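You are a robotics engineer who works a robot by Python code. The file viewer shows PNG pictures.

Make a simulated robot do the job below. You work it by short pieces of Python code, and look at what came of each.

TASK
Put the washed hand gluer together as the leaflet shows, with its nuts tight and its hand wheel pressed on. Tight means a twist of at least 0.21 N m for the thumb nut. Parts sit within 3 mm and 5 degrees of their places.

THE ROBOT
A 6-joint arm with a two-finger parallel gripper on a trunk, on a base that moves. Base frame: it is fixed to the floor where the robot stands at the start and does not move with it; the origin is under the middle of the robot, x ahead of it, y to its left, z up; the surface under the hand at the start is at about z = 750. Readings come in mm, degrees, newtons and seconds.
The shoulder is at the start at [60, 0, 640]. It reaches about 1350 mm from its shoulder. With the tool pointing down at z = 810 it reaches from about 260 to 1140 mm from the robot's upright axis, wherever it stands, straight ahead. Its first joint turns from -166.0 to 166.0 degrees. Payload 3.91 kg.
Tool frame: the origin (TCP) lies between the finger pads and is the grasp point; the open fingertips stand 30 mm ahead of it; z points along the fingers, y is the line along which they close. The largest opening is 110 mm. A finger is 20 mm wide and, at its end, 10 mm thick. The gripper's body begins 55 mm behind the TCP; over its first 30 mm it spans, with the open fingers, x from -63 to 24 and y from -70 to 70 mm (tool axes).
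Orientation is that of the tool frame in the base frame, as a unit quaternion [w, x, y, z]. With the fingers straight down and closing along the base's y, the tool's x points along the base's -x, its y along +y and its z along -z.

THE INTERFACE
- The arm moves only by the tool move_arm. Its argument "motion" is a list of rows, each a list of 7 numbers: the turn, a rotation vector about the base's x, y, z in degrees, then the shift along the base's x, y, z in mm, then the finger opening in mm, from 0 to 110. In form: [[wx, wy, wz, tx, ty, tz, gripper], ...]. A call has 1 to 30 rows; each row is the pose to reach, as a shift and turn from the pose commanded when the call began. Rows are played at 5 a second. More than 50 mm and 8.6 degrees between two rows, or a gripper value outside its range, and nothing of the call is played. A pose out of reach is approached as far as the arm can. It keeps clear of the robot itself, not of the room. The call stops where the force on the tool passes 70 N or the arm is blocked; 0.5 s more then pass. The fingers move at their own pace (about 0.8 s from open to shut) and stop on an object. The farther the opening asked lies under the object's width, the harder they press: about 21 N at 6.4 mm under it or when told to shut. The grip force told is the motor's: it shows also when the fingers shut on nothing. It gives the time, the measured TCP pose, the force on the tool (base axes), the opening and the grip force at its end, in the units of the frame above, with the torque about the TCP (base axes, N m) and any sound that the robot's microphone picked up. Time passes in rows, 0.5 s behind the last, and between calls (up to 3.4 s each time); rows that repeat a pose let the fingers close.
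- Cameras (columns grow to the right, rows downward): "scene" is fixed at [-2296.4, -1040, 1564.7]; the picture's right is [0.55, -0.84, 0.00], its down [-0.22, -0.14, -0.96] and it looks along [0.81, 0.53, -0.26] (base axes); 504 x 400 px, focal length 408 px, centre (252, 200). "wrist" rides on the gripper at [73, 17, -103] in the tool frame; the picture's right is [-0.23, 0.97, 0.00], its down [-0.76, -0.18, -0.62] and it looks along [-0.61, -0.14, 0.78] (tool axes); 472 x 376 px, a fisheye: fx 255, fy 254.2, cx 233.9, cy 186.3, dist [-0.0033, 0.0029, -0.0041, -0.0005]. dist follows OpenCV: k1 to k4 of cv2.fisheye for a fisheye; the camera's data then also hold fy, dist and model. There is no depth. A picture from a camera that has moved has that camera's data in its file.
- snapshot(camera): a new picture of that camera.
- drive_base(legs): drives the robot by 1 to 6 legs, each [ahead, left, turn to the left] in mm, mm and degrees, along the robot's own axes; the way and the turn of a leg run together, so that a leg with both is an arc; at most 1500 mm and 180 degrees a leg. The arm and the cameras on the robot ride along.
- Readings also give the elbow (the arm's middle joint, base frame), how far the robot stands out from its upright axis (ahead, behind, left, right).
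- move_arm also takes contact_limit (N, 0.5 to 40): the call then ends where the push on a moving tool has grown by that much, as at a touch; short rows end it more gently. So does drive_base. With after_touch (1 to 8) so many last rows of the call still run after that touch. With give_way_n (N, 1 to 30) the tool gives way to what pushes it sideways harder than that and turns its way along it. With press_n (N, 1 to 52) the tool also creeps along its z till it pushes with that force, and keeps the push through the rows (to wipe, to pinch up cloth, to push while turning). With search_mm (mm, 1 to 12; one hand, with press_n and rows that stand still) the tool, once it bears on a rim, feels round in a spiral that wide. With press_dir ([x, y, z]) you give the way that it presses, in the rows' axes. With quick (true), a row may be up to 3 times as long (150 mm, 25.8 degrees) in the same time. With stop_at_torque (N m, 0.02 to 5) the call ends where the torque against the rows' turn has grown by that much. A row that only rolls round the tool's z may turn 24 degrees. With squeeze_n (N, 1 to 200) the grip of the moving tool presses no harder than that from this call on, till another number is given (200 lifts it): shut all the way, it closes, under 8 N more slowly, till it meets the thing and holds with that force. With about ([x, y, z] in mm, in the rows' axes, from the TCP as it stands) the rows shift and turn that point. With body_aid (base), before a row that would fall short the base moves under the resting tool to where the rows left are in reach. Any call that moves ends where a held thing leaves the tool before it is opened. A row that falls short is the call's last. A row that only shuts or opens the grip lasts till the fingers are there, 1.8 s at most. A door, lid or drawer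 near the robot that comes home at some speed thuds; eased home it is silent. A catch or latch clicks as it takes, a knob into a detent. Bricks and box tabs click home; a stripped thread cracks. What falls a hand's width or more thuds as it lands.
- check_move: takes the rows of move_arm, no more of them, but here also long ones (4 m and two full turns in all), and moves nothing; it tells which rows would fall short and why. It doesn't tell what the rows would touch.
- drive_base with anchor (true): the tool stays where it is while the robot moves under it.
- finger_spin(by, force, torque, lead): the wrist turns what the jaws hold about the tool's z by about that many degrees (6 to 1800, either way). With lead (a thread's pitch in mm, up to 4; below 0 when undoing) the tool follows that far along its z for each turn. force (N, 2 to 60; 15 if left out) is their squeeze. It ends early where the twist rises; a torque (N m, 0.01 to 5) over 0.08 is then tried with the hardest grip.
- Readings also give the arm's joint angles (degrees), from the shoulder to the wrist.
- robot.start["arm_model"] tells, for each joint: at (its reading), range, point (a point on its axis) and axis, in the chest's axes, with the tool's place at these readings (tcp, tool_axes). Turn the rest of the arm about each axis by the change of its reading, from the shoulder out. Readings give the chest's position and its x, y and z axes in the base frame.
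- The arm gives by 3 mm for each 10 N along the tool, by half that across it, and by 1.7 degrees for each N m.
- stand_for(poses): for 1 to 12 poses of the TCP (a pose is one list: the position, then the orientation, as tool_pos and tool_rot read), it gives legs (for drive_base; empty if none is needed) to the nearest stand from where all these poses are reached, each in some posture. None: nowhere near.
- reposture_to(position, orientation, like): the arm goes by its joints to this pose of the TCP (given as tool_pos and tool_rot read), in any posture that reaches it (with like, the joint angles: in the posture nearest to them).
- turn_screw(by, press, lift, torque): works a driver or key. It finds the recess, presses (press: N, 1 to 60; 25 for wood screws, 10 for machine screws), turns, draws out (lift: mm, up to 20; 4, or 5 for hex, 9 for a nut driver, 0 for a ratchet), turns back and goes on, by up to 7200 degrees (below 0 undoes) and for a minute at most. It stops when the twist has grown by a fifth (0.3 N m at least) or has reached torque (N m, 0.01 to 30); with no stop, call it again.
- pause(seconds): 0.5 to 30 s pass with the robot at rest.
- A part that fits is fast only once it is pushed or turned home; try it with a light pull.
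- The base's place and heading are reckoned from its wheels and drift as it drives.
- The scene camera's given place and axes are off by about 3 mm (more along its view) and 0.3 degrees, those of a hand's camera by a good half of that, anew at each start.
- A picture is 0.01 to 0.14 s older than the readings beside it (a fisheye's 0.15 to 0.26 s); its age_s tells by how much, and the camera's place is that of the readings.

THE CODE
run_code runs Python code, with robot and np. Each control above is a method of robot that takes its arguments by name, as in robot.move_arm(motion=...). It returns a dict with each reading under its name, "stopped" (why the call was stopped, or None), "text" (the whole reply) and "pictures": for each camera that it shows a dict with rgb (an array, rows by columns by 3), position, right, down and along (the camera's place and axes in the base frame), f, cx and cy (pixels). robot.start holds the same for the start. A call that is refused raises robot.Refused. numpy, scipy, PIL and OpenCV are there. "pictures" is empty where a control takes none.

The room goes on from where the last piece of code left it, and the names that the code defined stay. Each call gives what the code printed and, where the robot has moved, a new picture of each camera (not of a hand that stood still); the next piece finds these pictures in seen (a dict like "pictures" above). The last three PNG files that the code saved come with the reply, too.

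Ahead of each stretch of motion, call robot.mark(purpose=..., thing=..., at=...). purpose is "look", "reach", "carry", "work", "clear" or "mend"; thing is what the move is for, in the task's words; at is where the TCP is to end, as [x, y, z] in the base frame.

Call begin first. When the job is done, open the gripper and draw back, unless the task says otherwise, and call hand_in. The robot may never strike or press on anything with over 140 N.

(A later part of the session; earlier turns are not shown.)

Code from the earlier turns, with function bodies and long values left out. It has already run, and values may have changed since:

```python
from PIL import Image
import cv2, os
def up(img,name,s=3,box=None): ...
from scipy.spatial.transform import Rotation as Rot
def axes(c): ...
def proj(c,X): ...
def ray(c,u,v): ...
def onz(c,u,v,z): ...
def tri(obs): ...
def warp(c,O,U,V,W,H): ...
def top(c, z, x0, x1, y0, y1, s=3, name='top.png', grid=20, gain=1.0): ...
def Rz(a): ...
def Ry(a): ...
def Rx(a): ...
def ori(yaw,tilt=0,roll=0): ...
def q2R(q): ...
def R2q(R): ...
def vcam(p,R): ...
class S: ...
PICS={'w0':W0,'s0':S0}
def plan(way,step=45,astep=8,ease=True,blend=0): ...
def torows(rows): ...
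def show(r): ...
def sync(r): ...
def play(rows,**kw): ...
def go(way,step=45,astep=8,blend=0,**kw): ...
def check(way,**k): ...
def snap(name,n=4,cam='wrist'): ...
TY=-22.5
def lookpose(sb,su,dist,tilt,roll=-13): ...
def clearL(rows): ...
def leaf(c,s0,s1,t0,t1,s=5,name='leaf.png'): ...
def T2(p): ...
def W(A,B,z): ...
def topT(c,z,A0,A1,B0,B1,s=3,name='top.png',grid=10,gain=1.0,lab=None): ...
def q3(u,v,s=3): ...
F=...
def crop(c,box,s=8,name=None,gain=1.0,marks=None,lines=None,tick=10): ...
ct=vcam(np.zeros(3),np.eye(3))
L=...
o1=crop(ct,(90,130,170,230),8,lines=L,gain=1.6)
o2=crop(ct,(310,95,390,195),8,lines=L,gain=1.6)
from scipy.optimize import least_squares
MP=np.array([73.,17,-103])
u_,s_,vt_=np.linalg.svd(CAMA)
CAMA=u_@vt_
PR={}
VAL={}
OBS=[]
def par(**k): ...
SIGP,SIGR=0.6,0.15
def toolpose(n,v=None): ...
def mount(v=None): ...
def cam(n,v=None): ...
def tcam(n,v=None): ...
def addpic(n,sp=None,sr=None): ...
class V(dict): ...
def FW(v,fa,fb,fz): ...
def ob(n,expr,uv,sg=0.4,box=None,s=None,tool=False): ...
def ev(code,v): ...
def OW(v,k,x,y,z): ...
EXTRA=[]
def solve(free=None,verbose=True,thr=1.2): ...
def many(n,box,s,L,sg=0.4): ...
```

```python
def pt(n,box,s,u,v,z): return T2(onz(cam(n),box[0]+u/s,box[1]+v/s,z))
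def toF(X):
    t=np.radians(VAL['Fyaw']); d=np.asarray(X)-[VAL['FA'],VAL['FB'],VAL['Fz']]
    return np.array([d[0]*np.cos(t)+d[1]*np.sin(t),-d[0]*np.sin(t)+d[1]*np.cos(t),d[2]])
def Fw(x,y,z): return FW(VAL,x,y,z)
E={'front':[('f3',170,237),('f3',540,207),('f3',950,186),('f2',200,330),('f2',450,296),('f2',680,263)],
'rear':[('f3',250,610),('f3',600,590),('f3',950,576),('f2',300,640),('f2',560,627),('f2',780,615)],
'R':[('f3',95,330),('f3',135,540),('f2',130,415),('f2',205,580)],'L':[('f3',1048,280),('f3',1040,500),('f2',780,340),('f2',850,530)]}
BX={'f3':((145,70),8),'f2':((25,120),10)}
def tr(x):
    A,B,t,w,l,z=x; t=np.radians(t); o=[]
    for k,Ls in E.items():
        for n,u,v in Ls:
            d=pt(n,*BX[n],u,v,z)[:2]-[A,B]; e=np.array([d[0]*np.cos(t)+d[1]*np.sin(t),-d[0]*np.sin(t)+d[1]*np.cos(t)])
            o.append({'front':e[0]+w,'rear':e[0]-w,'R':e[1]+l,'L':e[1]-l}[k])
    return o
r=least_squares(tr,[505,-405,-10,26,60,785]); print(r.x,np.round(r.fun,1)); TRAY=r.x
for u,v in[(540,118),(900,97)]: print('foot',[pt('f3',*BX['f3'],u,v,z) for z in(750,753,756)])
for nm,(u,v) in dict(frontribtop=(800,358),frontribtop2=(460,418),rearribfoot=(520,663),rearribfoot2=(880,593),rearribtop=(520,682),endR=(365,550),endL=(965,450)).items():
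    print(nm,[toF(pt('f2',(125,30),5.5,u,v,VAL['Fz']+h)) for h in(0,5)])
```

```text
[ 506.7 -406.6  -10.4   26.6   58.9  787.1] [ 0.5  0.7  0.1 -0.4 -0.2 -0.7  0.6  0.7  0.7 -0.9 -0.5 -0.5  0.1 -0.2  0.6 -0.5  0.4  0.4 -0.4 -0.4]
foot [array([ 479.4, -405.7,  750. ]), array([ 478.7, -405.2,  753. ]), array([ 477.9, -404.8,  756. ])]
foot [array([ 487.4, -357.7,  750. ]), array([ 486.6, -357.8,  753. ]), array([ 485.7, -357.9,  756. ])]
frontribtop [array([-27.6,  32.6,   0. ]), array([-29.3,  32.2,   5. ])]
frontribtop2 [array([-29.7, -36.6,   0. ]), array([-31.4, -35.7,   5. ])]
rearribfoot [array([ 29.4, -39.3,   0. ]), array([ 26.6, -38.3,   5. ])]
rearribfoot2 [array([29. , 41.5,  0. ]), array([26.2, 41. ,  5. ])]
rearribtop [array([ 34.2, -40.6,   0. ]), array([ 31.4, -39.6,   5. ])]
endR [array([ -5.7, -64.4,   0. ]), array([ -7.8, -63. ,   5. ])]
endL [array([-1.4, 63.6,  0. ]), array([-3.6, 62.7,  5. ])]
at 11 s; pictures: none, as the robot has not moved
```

```python
CMD={}
def snapc(name,n=4):
    c=snap(name,n); CMD[name]=(S.p.copy(),S.R.copy()); addpic(name); p,R=toolpose(name)
    print(name,'cmd',T2(S.p),'read',T2(p),'drot',np.round(np.degrees(Rot.from_matrix(R@S.R.T).as_rotvec()),2).tolist()); return c
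robot.mark(purpose='reach',thing='glue tray',at=W(506.7,-406.6,802).tolist())
go([(W(507.5,-407.5,850),ori(TY+79.6),78)],astep=8.4)
c=snapc('t1')
def rect(A,B,yaw,w,l,z):
    t=np.radians(yaw); return [W(A+x*np.cos(t)-y*np.sin(t),B+x*np.sin(t)+y*np.cos(t),z) for x,y in[(-w,-l),(w,-l),(w,l),(-w,l),(-w,-l)]]
def frame_lines(v=None):
    v=V(v or VAL); L=[]
    for s in(1,-1):
        for y in(v.bi,v.bo):
            L.append([FW(v,x,s*y,z) for x,z in[(v.ca0,0),(v.ca0,v.h1),(v.ca1,v.h1),(v.ca1,v.h2),(-v.sw,v.h2),(-v.sw,v.hsl),(v.sw,v.hsl),(v.sw,v.h2),(v.ca2,v.h2),(v.ca2,0)]])
        L.append([FW(v,x,s*v.bi,z) for x,z in[(v.g0,v.h2),(v.g0,v.hg),(v.g1,v.hg),(v.g1,v.h2)]])
        for x,z0,z1 in[(v.p1,v.h1,v.h1+v.hp),(v.p2,v.h2,v.h2+v.hp),(v.p3,v.h2,v.h2+v.hs)]: L.append(([FW(v,x,s*v.bp,z0),FW(v,x,s*v.bp,z1)],(0,255,0)))
    L.append([FW(v,x,y,0) for x,y in[(v.la0,v.lb),(v.la1,v.lb),(v.la1,-v.lb),(v.la0,-v.lb),(v.la0,v.lb)]])
    return L
crop(cam('t1'),(100,0,380,235),5,'t1.png',gain=1.2,lines=[rect(*TRAY)]+frame_lines());
```

```text
t 13.8 pos [ 312.2 -568.9  851.7] yaw 57.1 z [0.001, -0.002, -1.0] F [-0.2, 0.9, 0.6] T [0.0, 0.03, 0.0] gap 77.8 gf 0.0 stopped None
   | joints allow a turn about the tool's z of: [290.0, -50.0]
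t1 cmd [ 507.5 -407.5  850. ] read [ 506.8 -406.2  852.7] drot [-0.07, 0.12, 0.02]
at 14 s; pictures: scene, wrist, t1.png
```

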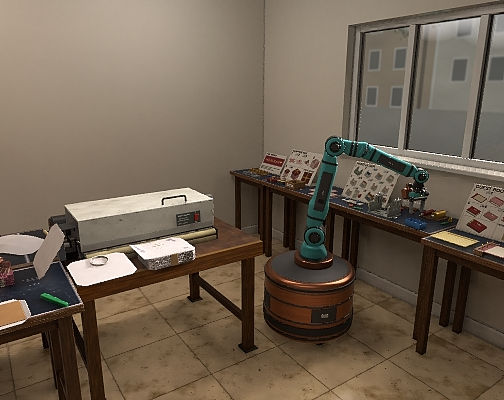

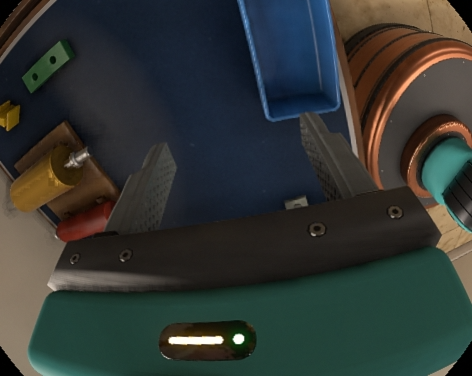

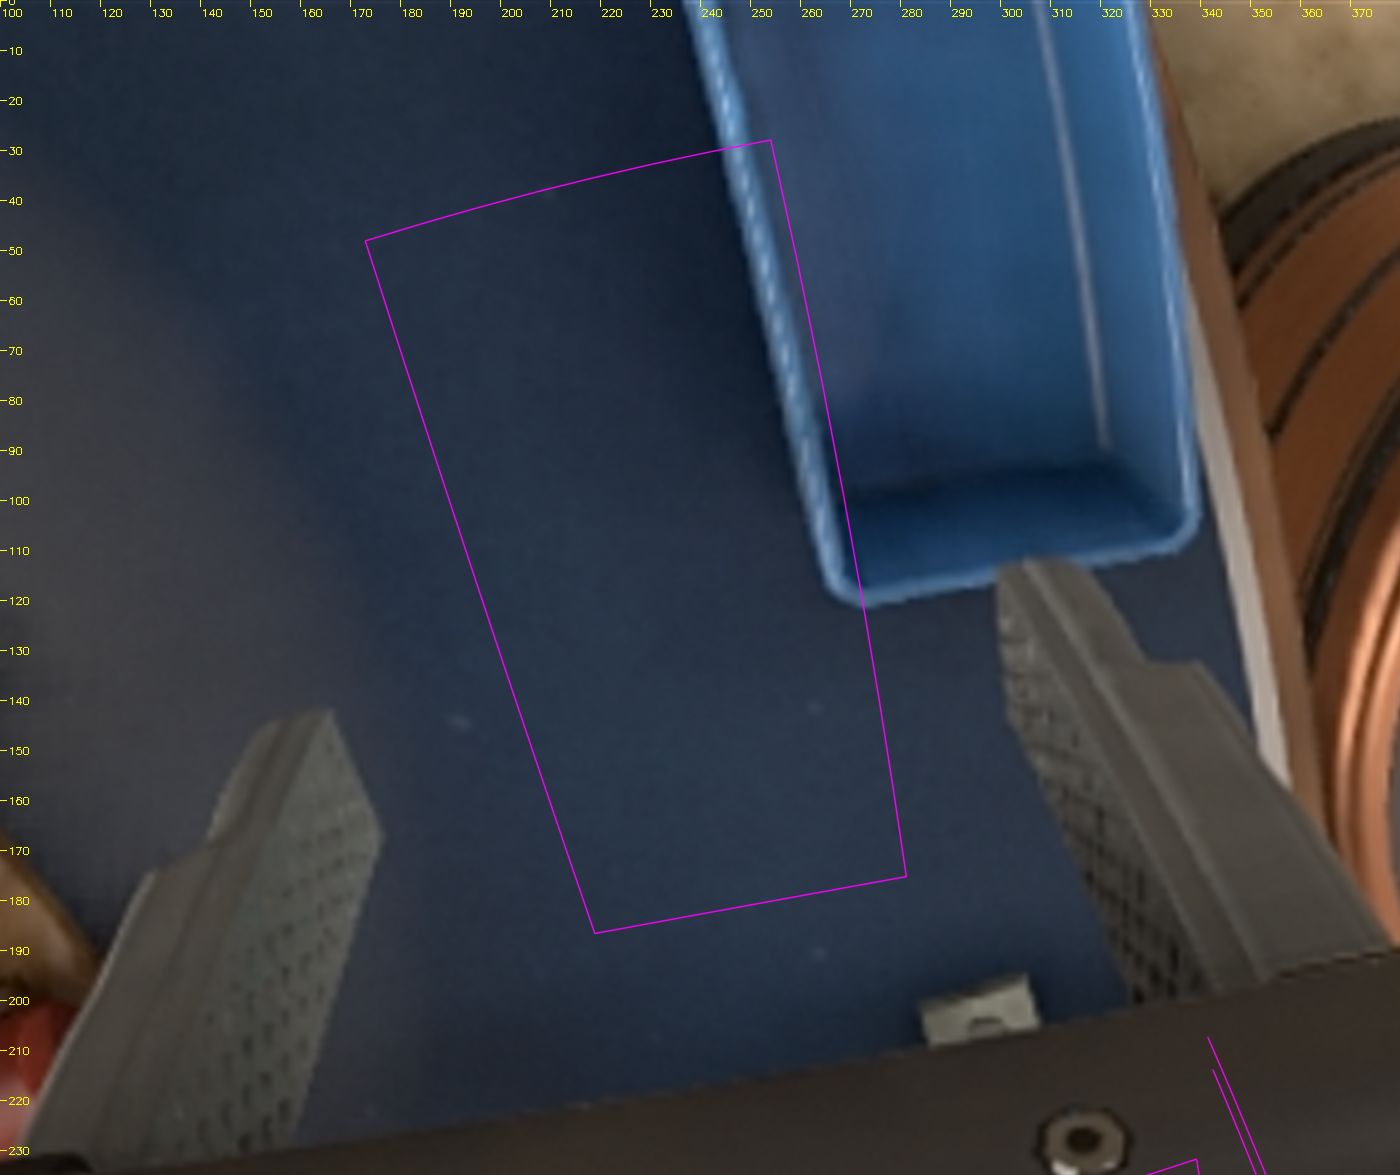

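```python
c=cam('t1')
print(c['position'],axes(c),PICS['t1']['position'])
print('green holes',[T2(onz(c,*uv,761)) for uv in[(52,60),(35,77)]],'lug',T2(onz(c,297,204,760)),'tray corners',[T2(onz(c,*uv,787)) for uv in[(267,121),(339,108)]])
s=snap('s2',6,'scene')
o=[crop(PICS[k],(370,180,460,235),8,tick=0) for k in('s1','s2')]
Image.fromarray(np.hstack(o)).save('s.png')
topT(cam('t1'),787,400,700,-560,-280,s=3,name='top.png',gain=1.3,grid=20)
topT(cam('f3'),787,400,700,-560,-280,s=3,name='top2.png',gain=1.3,grid=20);
```

```text
[ 261.4 -619.2  956.1] [[-0.7  0.7  0. ]
 [ 0.6  0.5  0.6]
 [ 0.4  0.4 -0.8]] [ 259.1 -621.2  955.9]
green holes [array([ 628.7, -521.3,  761. ]), array([ 656.7, -521.3,  761. ])] lug [ 488.2 -280.   760. ] tray corners [array([ 485.9, -394.4,  787. ]), array([ 431.6, -385.5,  787. ])]
at 14 s; pictures: s.png, top.png, top2.png
```

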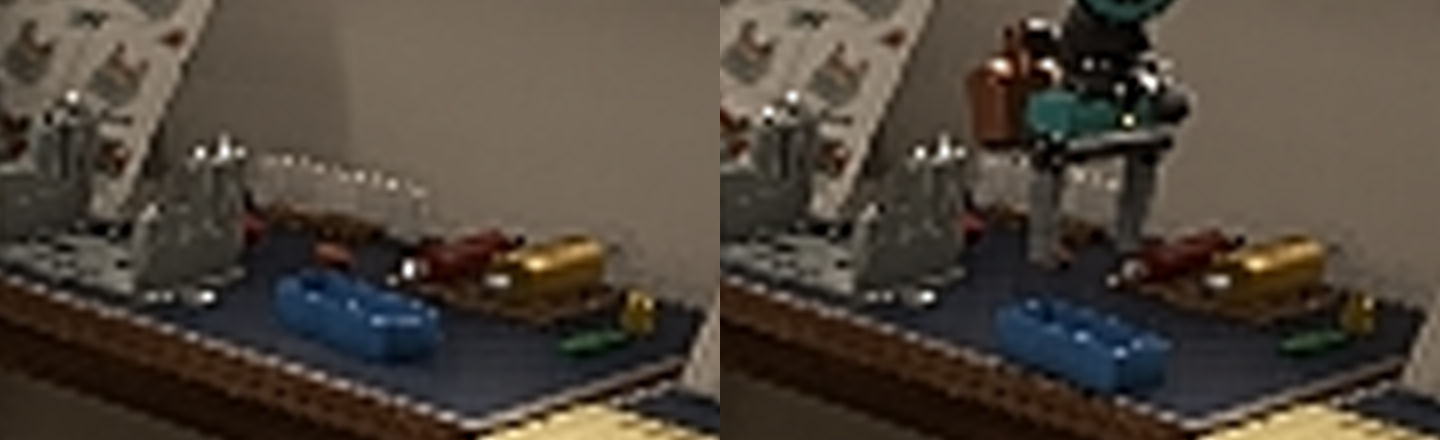

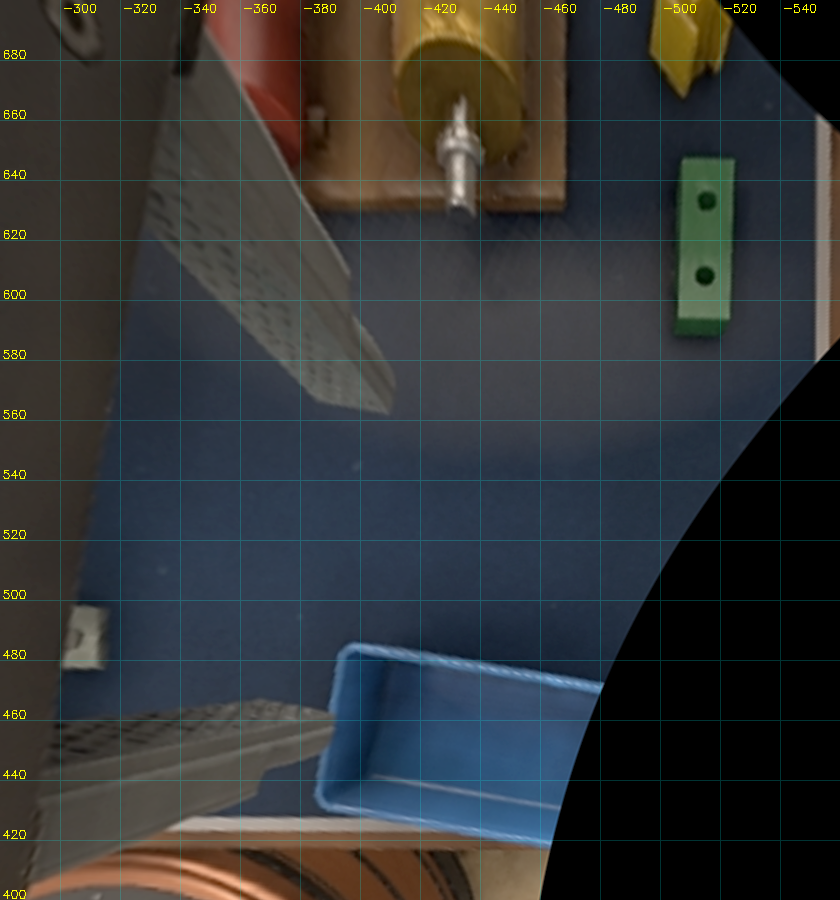

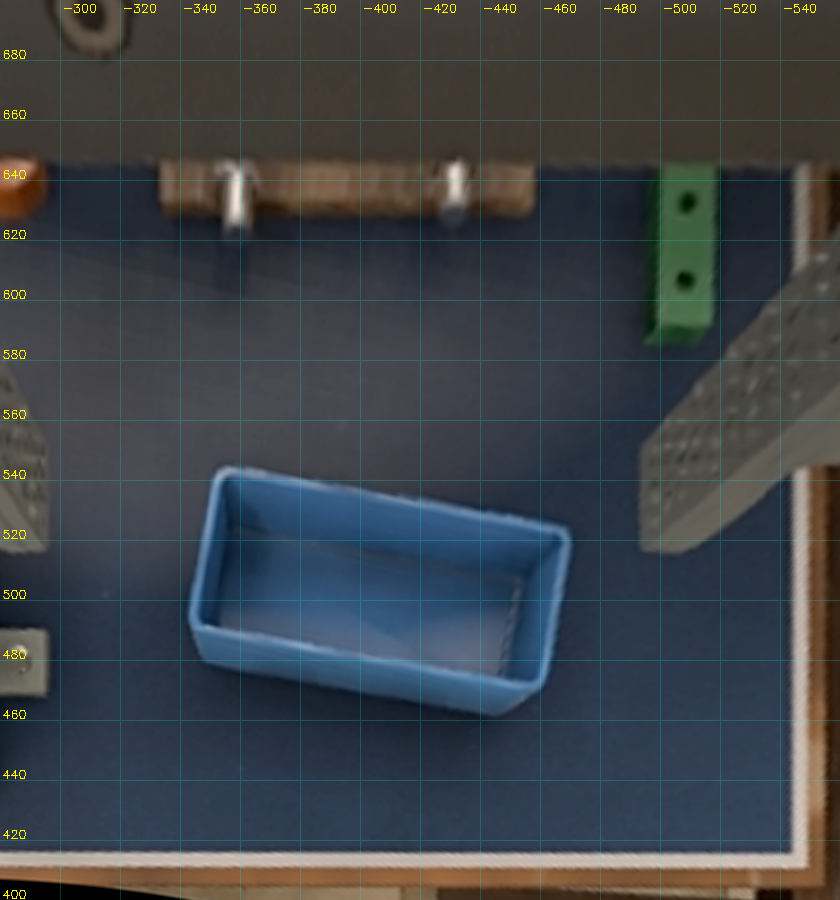

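```python
for n,uvs in dict(t1=[(192,144.3),(262.7,141.2),(263.7,190.3)],f3=[q3(919,297),q3(719,482)],f2=[(345,63)],f1=[(214.5,72.5)]).items():
    print(n,[T2(onz(cam(n),*uv,753)) for uv in uvs])
o=[crop(cam('t1'),(10,30,90,110),7,gain=1.5,marks=[W(VAL['g2aA'],VAL['g2aB'],VAL['gz']),W(VAL['g2bA'],VAL['g2bB'],VAL['gz'])]),crop(cam('f3'),(130,170,210,250),7,gain=1.5,marks=[W(VAL['g2aA'],VAL['g2aB'],VAL['gz']),W(VAL['g2bA'],VAL['g2bB'],VAL['gz'])])]
Image.fromarray(np.hstack(o)).save('g.png')
crop(cam('f3'),(220,50,360,175),7,'f3.png',gain=2);
```

```text
t1 [array([ 558. , -384.2,  753. ]), array([ 497.8, -361.4,  753. ]), array([ 516.2, -306.7,  753. ])]
f3 [array([ 515.5, -307.3,  753. ]), array([ 580.5, -398.2,  753. ])]
f2 [array([468.9, -47.6, 753. ])]
f1 [array([468.5, -47. , 753. ])]
at 14 s; pictures: g.png, f3.png
```

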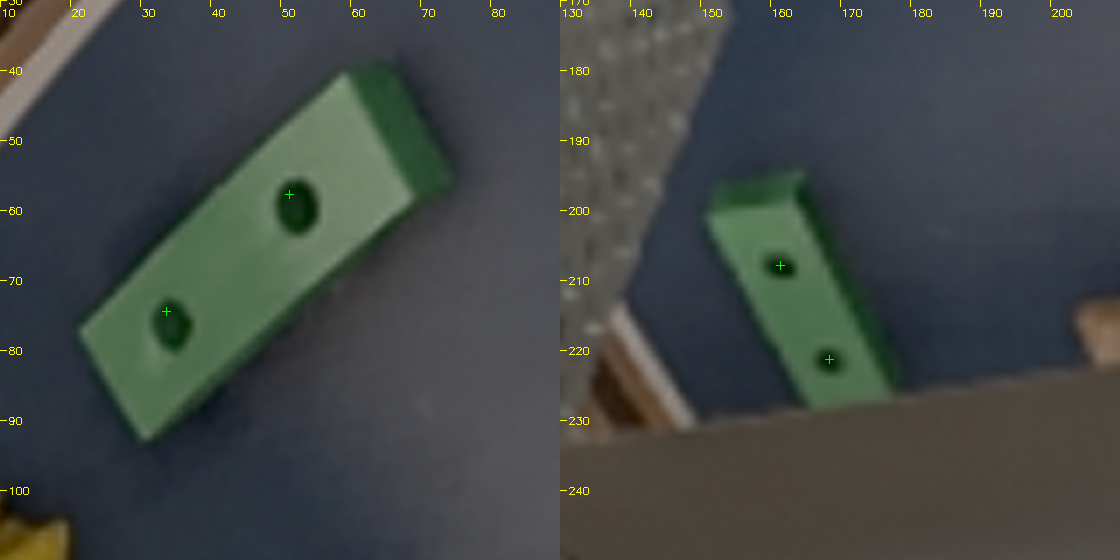

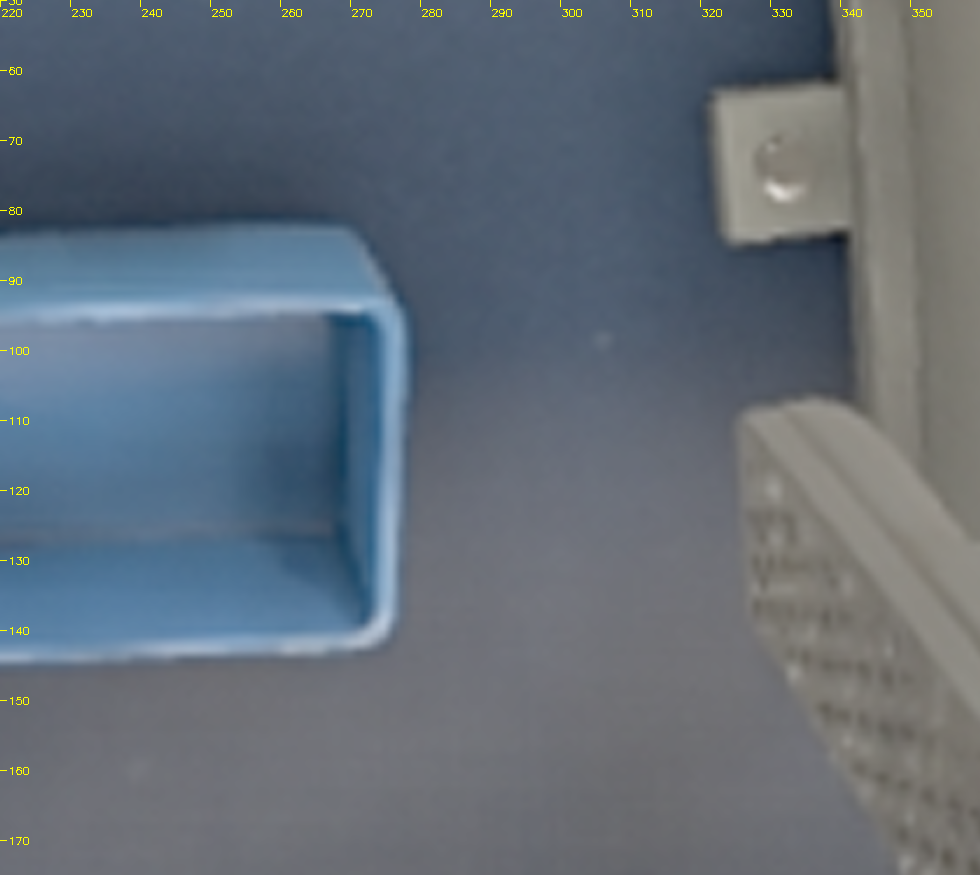

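```python
par(d1A=516.,d1B=-307.,d2A=468.,d2B=-47.,lugb=113.,luga0=-43.,luga1=-20.,lugz=-4.)
ob('t1','W(d1A,d1B,zt)',(263.7,190.3));ob('f3','W(d1A,d1B,zt)',(306,98.4));ob('f2','W(d2A,d2B,zt)',(345,63));ob('f1','W(d2A,d2B,zt)',(214.5,72.5))
ob('t1','W(g2aA,g2aB,gz)',(52.4,59.6));ob('t1','W(g2bA,g2bB,gz)',(34.5,76.3))
ob('t1','F(luga0,-lugb,lugz)',(305.3,195.6),.6);ob('t1','F(luga1,-lugb,lugz)',(283.8,201.3),.6)
ob('f3','F(luga0,-lugb,lugz)',(321.8,63.3),.6);ob('f3','F(luga1,-lugb,lugz)',(323.8,84.8),.6)
many('f1',(10,45),6,[('F(luga0,lugb,lugz)',1163,229),('F(luga1,lugb,lugz)',1197,348)],.6)
for e,uv in [('[fw,-fo+16,ft]',(166,141.3)),('[-fw,-fo+16,ft]',(176.8,166.8)),('[fw,fo-16,ft]',(299.3,113)),('[-fw,fo-16,ft]',(301.3,143.5))]: ob('t1',e,uv,0.7,tool=True)
OBS[:]=[o for o in OBS if o[1] not in('F(-sw,-bi,h2)','F(-sw,bo,h2)','F(-sw,-bo,h2)','F(g1,bo,h2)')]
PR['zt']=(751,3)
solve()
E={'rear':[('t1',697,20),('t1',765,290),('t1',825,545)],'front':[('t1',1133,20),('t1',1170,290),('t1',1190,470)],'L':[('t1',900,596),('t1',1140,551)]}
BX['t1']=((100,0),5)
r=least_squares(lambda x:tr([x[0],x[1],x[2],x[3],58.9,x[4]])+[(x[3]-26.6)*2,(x[4]-787)*.5],[448,-448,-10,26.6,787]); print(r.x,np.round(r.fun,1))
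TRAY=[r.x[0],r.x[1],r.x[2],26.6,58.9,787]
robot.mark(purpose='reach',thing='glue tray',at=W(TRAY[0],TRAY[1],802).tolist())
go([(W(TRAY[0]+.7,TRAY[1]-1.2,832),ori(TY+90+TRAY[2]),76)])
snapc('t2');crop(cam('t2'),(100,0,380,235),5,'t1.png',gain=1.2,lines=[rect(*TRAY)]);
```

```text
rms 0.36
mx=-2.64(0.7), my=-0.93(0.4), mz=-0.32(1.2), mrx=-0.06(0.1), mry=-0.11(0.1), mrz=-0.14(0.1), FA=519.88(0.7), FB=-172.41(0.5), Fz=762.23(1.3), Fyaw=-0.20(0.1), zt=751.89(1.4), la0=-70.77(0.4), la1=-55.47(0.4), lb=39.67(0.2), ca0=-78.34(0.4), ca1=-30.43(0.3), ca2=44.50(0.4), bi=70.55(0.2), bo=81.95(0.2), h1=67.30(0.5), h2=100.89(0.5), sw=4.81(0.2), g0=23.31(0.6), g1=27.51(0.6), p1=-57.37(0.4), p2=-14.63(0.4), p3=14.27(0.4), bp=75.95(0.2), hp=8.36(0.3), hs=20.49(0.4), hsl=44.13(0.6), hg=41.33(0.7), pRA=520.51(1.1), pRB=46.72(1.1), pLA=522.38(1.4), pLB=198.96(2.0), pz=768.50(2.0), g1aA=451.47(0.9), g1aB=-3.64(0.9), g1bA=443.53(1.0), g1bB=23.91(0.9), g2aA=627.42(1.2), g2aB=-521.91(1.0), g2bA=655.95(1.3), g2bB=-522.81(1.0), gz=761.96(1.5), n1A=454.65(1.1), n1B=79.77(1.5), nz=764.33(2.5), lfA=615.35(1.1), lfB=-89.27(0.8), lfz=756.32(1.7), fo=56.17(0.4), fw=9.83(0.2), ft=30.12(0.7), d1A=516.08(0.7), d1B=-306.34(0.8), d2A=469.07(0.9), d2B=-46.91(0.7), lugb=111.52(0.7), luga0=-42.83(0.7), luga1=-18.22(0.7), lugz=-8.23(1.6)
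f1 [np.float64(0.45), np.float64(0.76), np.float64(0.21), np.float64(-0.25), np.float64(-0.57), np.float64(0.13)]; f2 [np.float64(-0.12), np.float64(-2.14), np.float64(-0.16), np.float64(0.02), np.float64(0.09), np.float64(-0.17)]; f3 [np.float64(0.46), np.float64(0.76), np.float64(-0.32), np.float64(0.25), np.float64(-0.13), np.float64(0.08)]; t1 [np.float64(-0.26), np.float64(-0.33), np.float64(0.0), np.float64(-0.07), np.float64(0.02), np.float64(-0.02)]; w0 [np.float64(-0.54), np.float64(0.09), np.float64(0.23), np.float64(-0.02), np.float64(0.25), np.float64(0.0)]; 
[ 449.3 -448.6   -9.2   26.9  787.9] [ 0.2  0.4  0.1 -0.5  0.1 -0.3  0.1 -0.1  0.7  0.4]
t 14.9 pos [ 243.3 -586.9  833.7] yaw 58.4 z [0.001, 0.003, -1.0] F [0.3, -0.8, 0.2] T [0.03, -0.02, 0.02] gap 76.0 gf 0.0 stopped None
   | joints allow a turn about the tool's z of: [300.0, -40.0]
t2 cmd [ 450.  -449.8  832. ] read [ 449.2 -449.2  833.5] drot [0.06, -0.06, 0.14]
at 15 s; pictures: scene, wrist, t1.png
```

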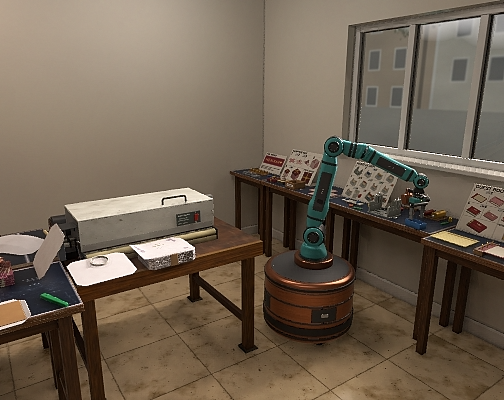

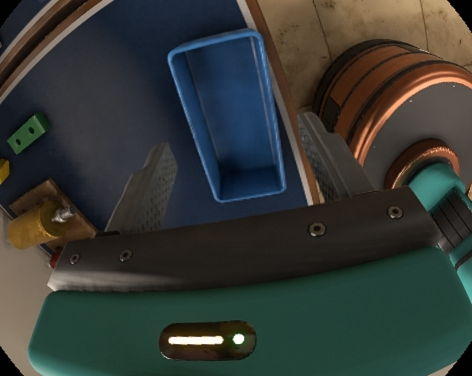

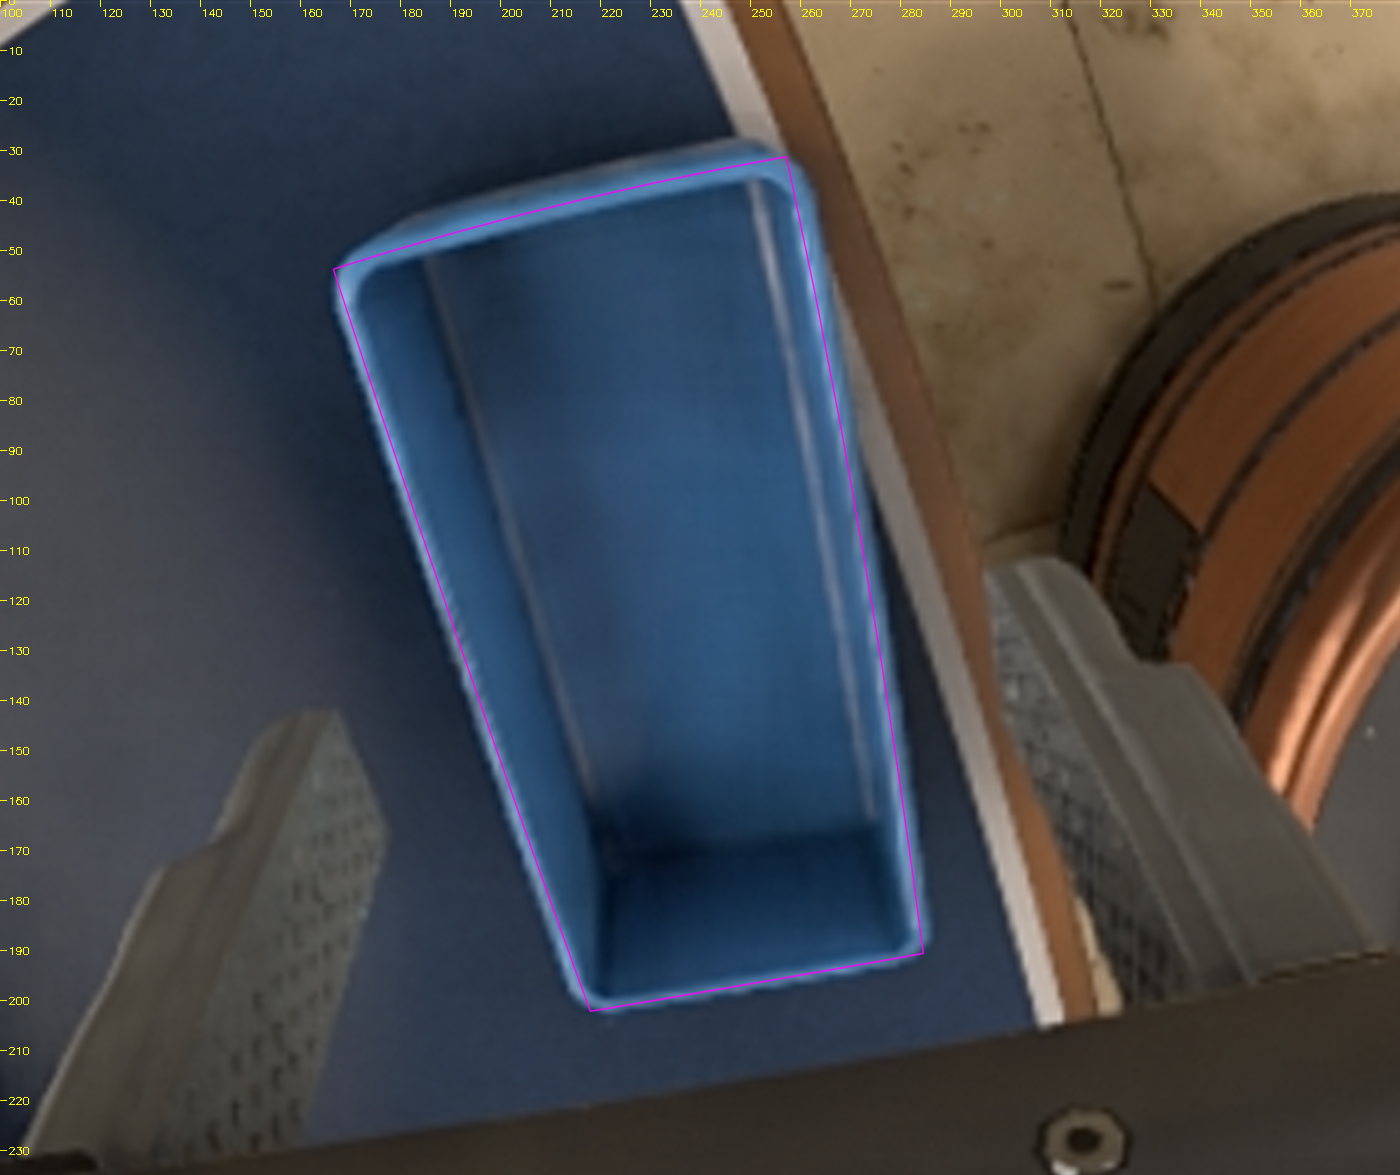

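```python
OFF=np.array([-0.8,1.0,1.7])  # measured minus commanded (table axes)
def Wc(A,B,z): return W(A-OFF[0],B-OFF[1],z-OFF[2])
def Fc(x,y,z): return Fw(x,y,z)-W(*OFF)
FY=TY+VAL['Fyaw']
rows=plan([(Wc(449.2,-448.6,802),None,70)])+[(Wc(449.2,-448.6,802),S.R,45)]
r=play(rows)
c=snapc('t3')
crop(tcam('t3'),(100,0,380,235),5,'t1.png',gain=1.2);
```

```text
t 20.2 pos [ 243.4 -588.2  817.2] yaw 58.4 z [-0.003, -0.004, -1.0] F [-0.2, -0.1, 37.3] T [0.1, 0.02, 0.04] gap 49.6 gf 10.6 stopped None
   | joints allow a turn about the tool's z of: [300.0, -40.0]
t3 cmd [ 450.  -449.6  800.3] read [ 449.  -448.4  818.2] drot [-0.21, 0.01, 0.13]
at 20 s; pictures: scene, wrist, t1.png
```

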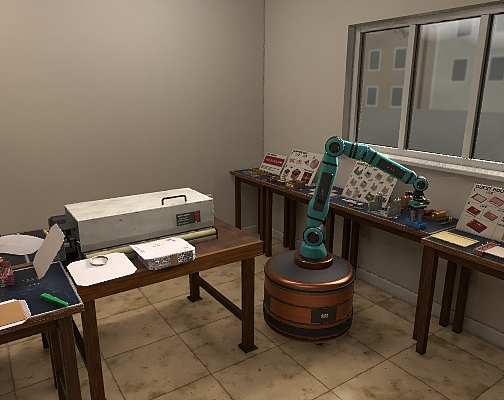

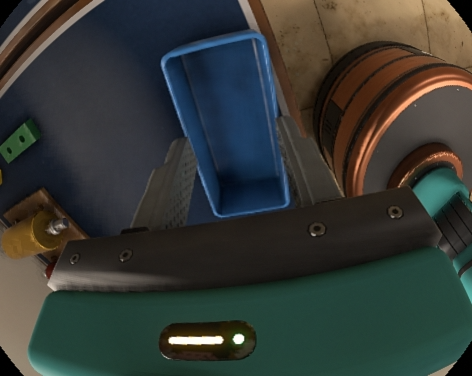

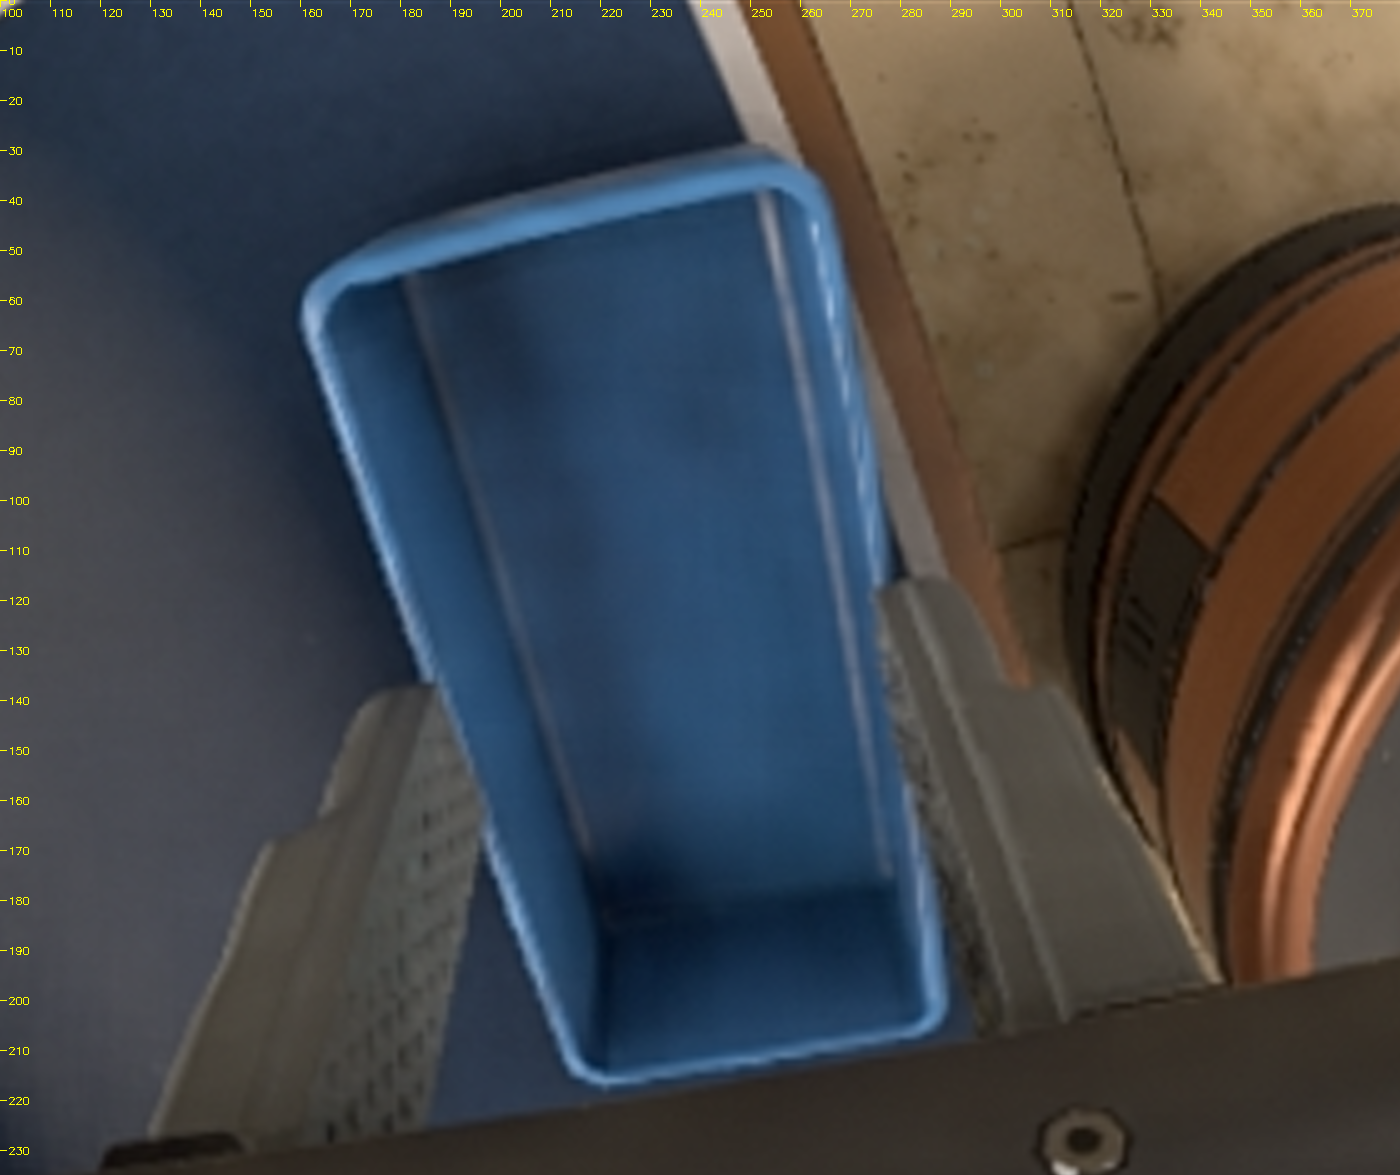

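```python
robot.mark(purpose='mend',thing='glue tray',at=W(449.2,-448.6,802).tolist())
go([(Wc(449.2,-448.6,824),None,50),(Wc(449.2,-448.6,825),None,72)])
go([(Wc(449.2,-448.6,802),None,72)])
assert abs(S.last['ft_force'][2])<4
go([(None,None,45)])
c=snapc('t4')
crop(tcam('t4'),(100,0,380,235),5,'t1.png',gain=1.2);
```

```text
t 21.2 pos [ 242.9 -586.3  824.7] yaw 58.4 z [-0.003, -0.004, -1.0] F [-0.2, -0.6, -0.5] T [0.01, 0.02, -0.01] gap 71.6 gf 0.1 stopped None
   | joints allow a turn about the tool's z of: [300.0, -40.0]
t 21.9 pos [ 242.5 -587.1  802.5] yaw 58.4 z [-0.003, -0.004, -1.0] F [-0.2, 0.5, 0.2] T [0.02, 0.0, 0.03] gap 71.6 gf 0.0 stopped None
   | joints allow a turn about the tool's z of: [300.0, -40.0]
t 22.4 pos [ 243.3 -586.7  802. ] yaw 58.4 z [-0.003, -0.004, -1.0] F [0.3, 0.0, 0.9] T [-0.03, -0.01, 0.04] gap 55.2 gf 21.3 stopped None
   | mean force: [-0.03, -0.21, 0.43]
   | joints allow a turn about the tool's z of: [300.0, -40.0]
t4 cmd [ 450.  -449.6  800.3] read [ 449.2 -449.9  804. ] drot [-0.06, 0.1, -0.02]
at 22 s; pictures: scene, wrist, t1.png
```

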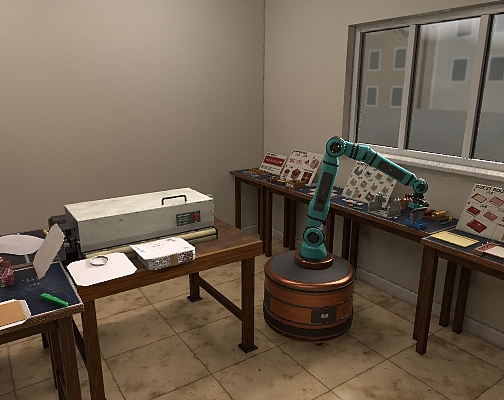

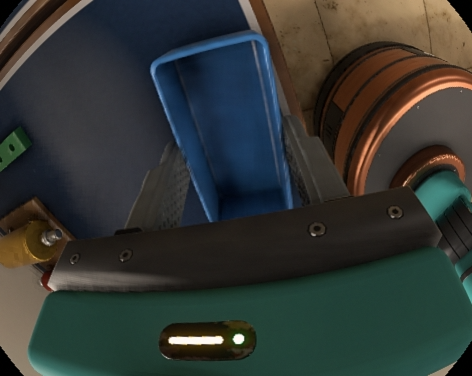

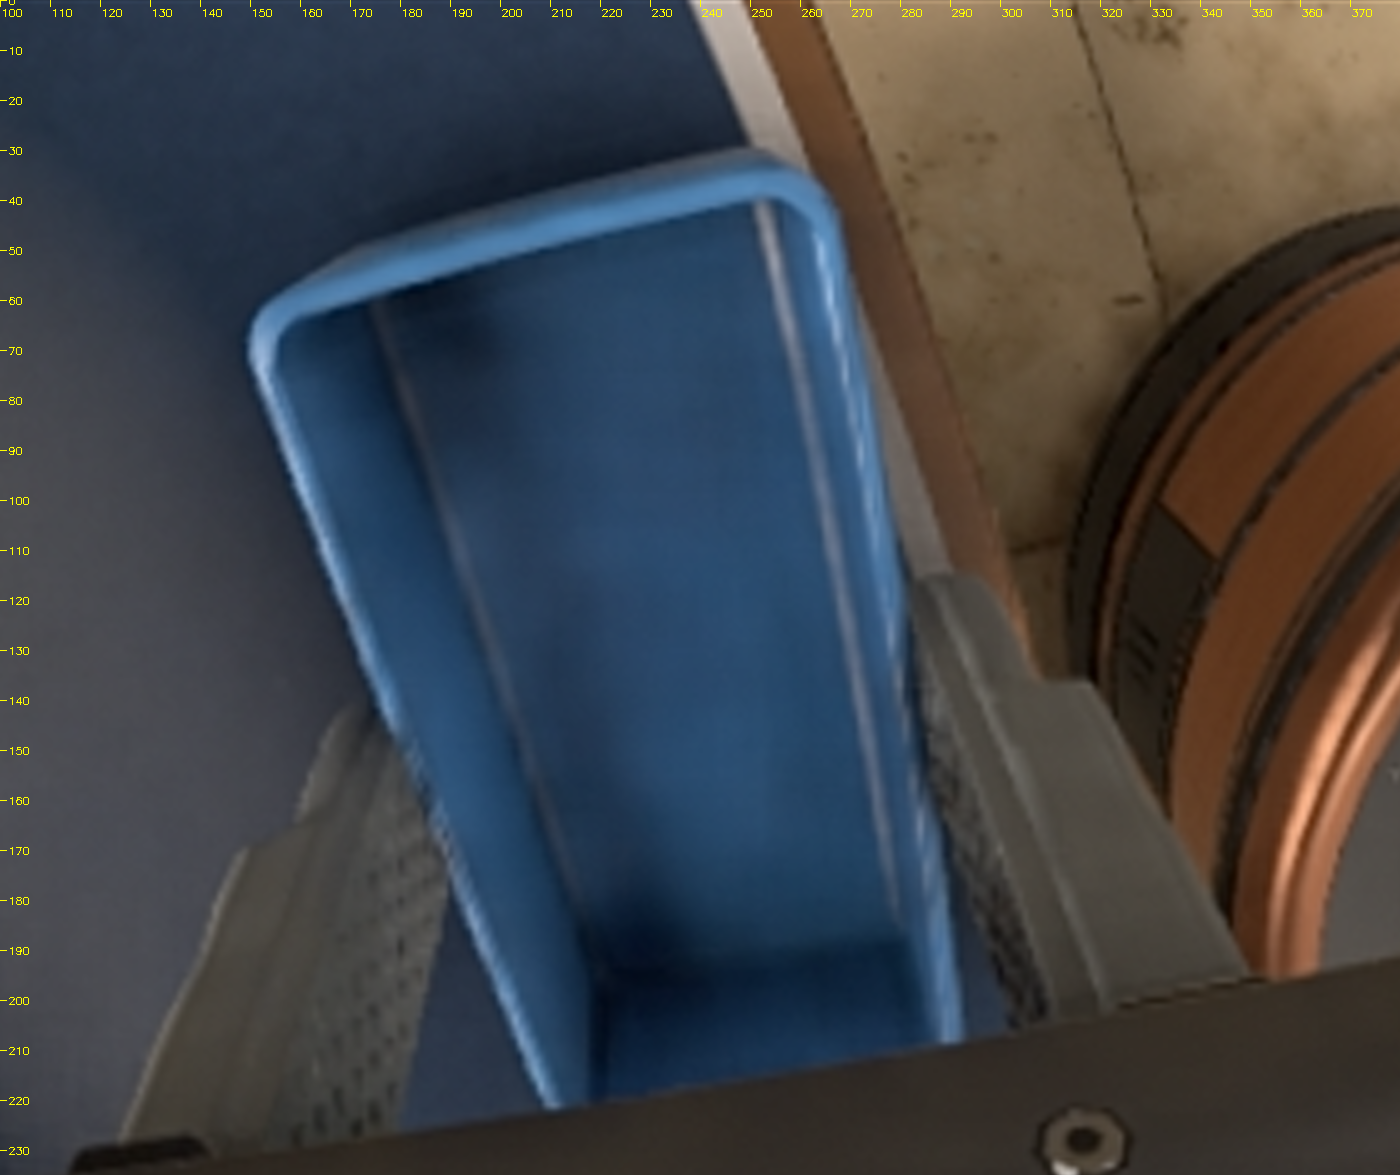

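```python
def tpt(n,box,s,u,v,z): return onz(tcam(n),box[0]+u/s,box[1]+v/s,z)
for nm,(u,v) in dict(l1=(275,420),l2=(380,700),l3=(535,1060),r1=(835,260),r2=(905,620),r3=(950,1000),e1=(400,268),e2=(700,183)).items(): print(nm,tpt('t4',(100,0),5,u,v,14.8))
RP=ori(FY+90)
robot.mark(purpose='carry',thing='glue tray',at=Fw(0,0,50).tolist())
go([(Wc(452,-440,870),None,None),(Wc(480,-370,950),RP,None),(Wc(518,-200,955),RP,None),(Fc(0,0,180),RP,None)],blend=1)
go([(Fc(0,0,90),RP,None)],step=35)
c=snapc('t5')
crop(cam('t5'),(60,0,460,235),3.5,'t1.png',gain=1.2,lines=frame_lines());
```

```text
l1 [ 48.4 -27.8  14.8]
l2 [ 16.  -27.9  14.8]
l3 [-38.6 -26.9  14.8]
r1 [50.4 26.9 14.8]
r2 [12.6 27.5 14.8]
r3 [-40.5  26.9  14.8]
e1 [ 59.1 -11.4  14.8]
e2 [59.9 16.6 14.8]
t 25.0 pos [ 412.  -359.4  944.3] yaw 67.4 z [-0.003, 0.001, -1.0] F [-0.8, 0.2, -0.7] T [-0.02, -0.02, 0.01] gap 55.2 gf 21.2 stopped None
   | joints allow a turn about the tool's z of: [280.0, -60.0]
t 26.1 pos [ 413.3 -358.7  852.3] yaw 67.4 z [-0.002, -0.001, -1.0] F [-0.1, 0.0, -0.3] T [0.02, -0.02, 0.02] gap 55.2 gf 21.2 stopped None
   | joints allow a turn about the tool's z of: [280.0, -60.0]
t5 cmd [ 520.7 -173.4  850.5] read [ 521.1 -172.9  851.6] drot [-0.04, 0.05, 0.18]
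at 26 s; pictures: scene, wrist, t1.png
```

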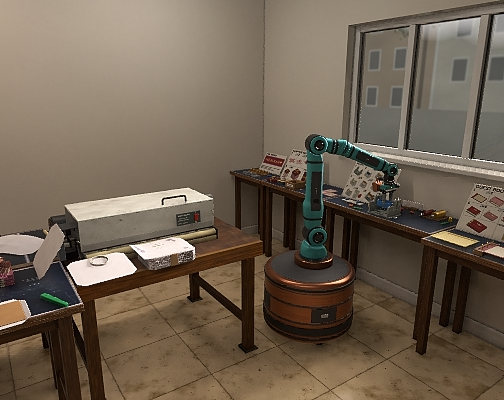

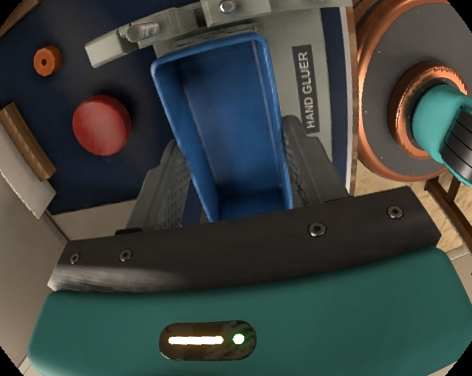

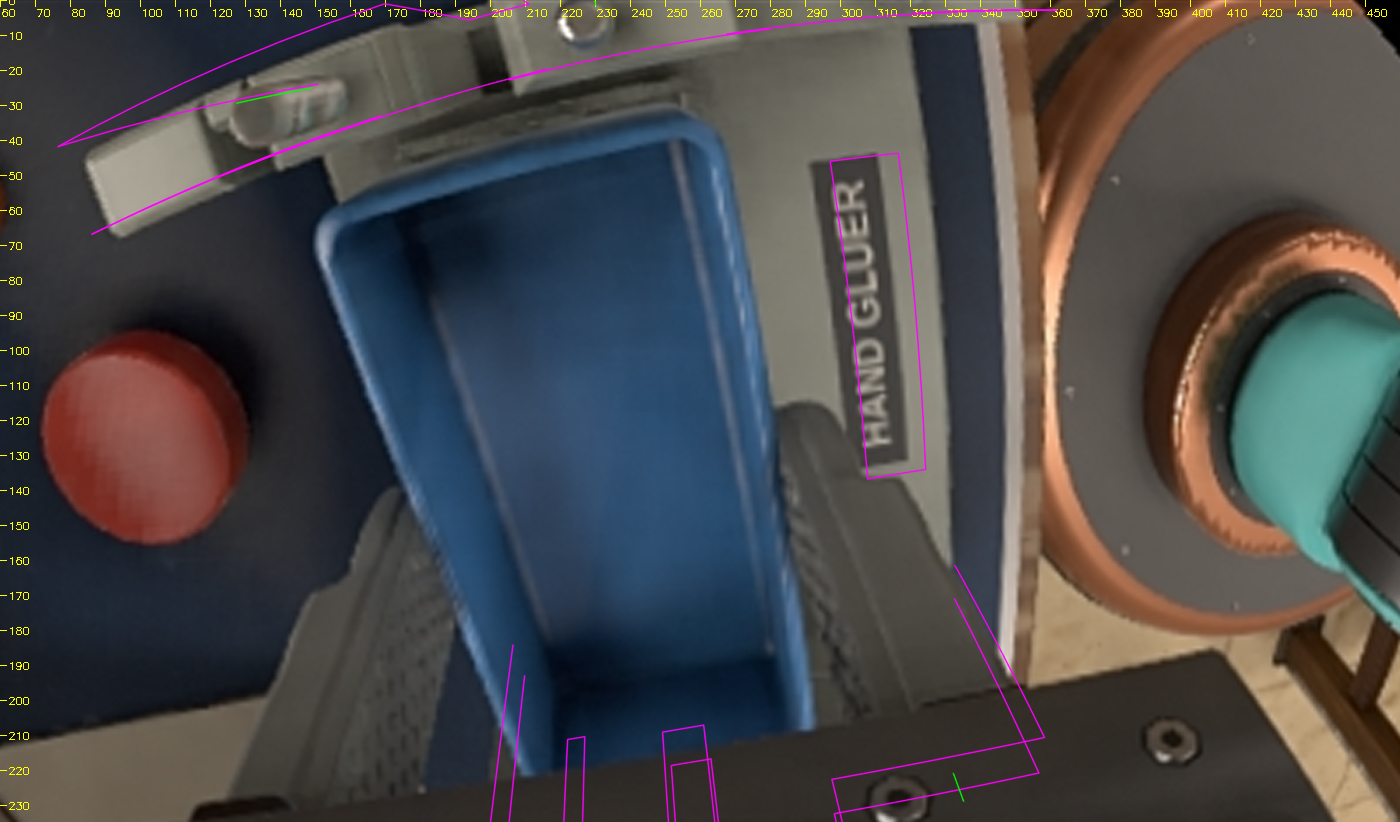

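```python
crop(PICS['t5'],(75,0,245,80),8,'a.png',gain=1.0)
crop(PICS['t5'],(225,0,365,145),8,'b.png',gain=1.0)
crop(PICS['t5'],(0,30,145,230),6,'c.png',gain=1.2);
```

```text
at 26 s; pictures: a.png, b.png, c.png
```

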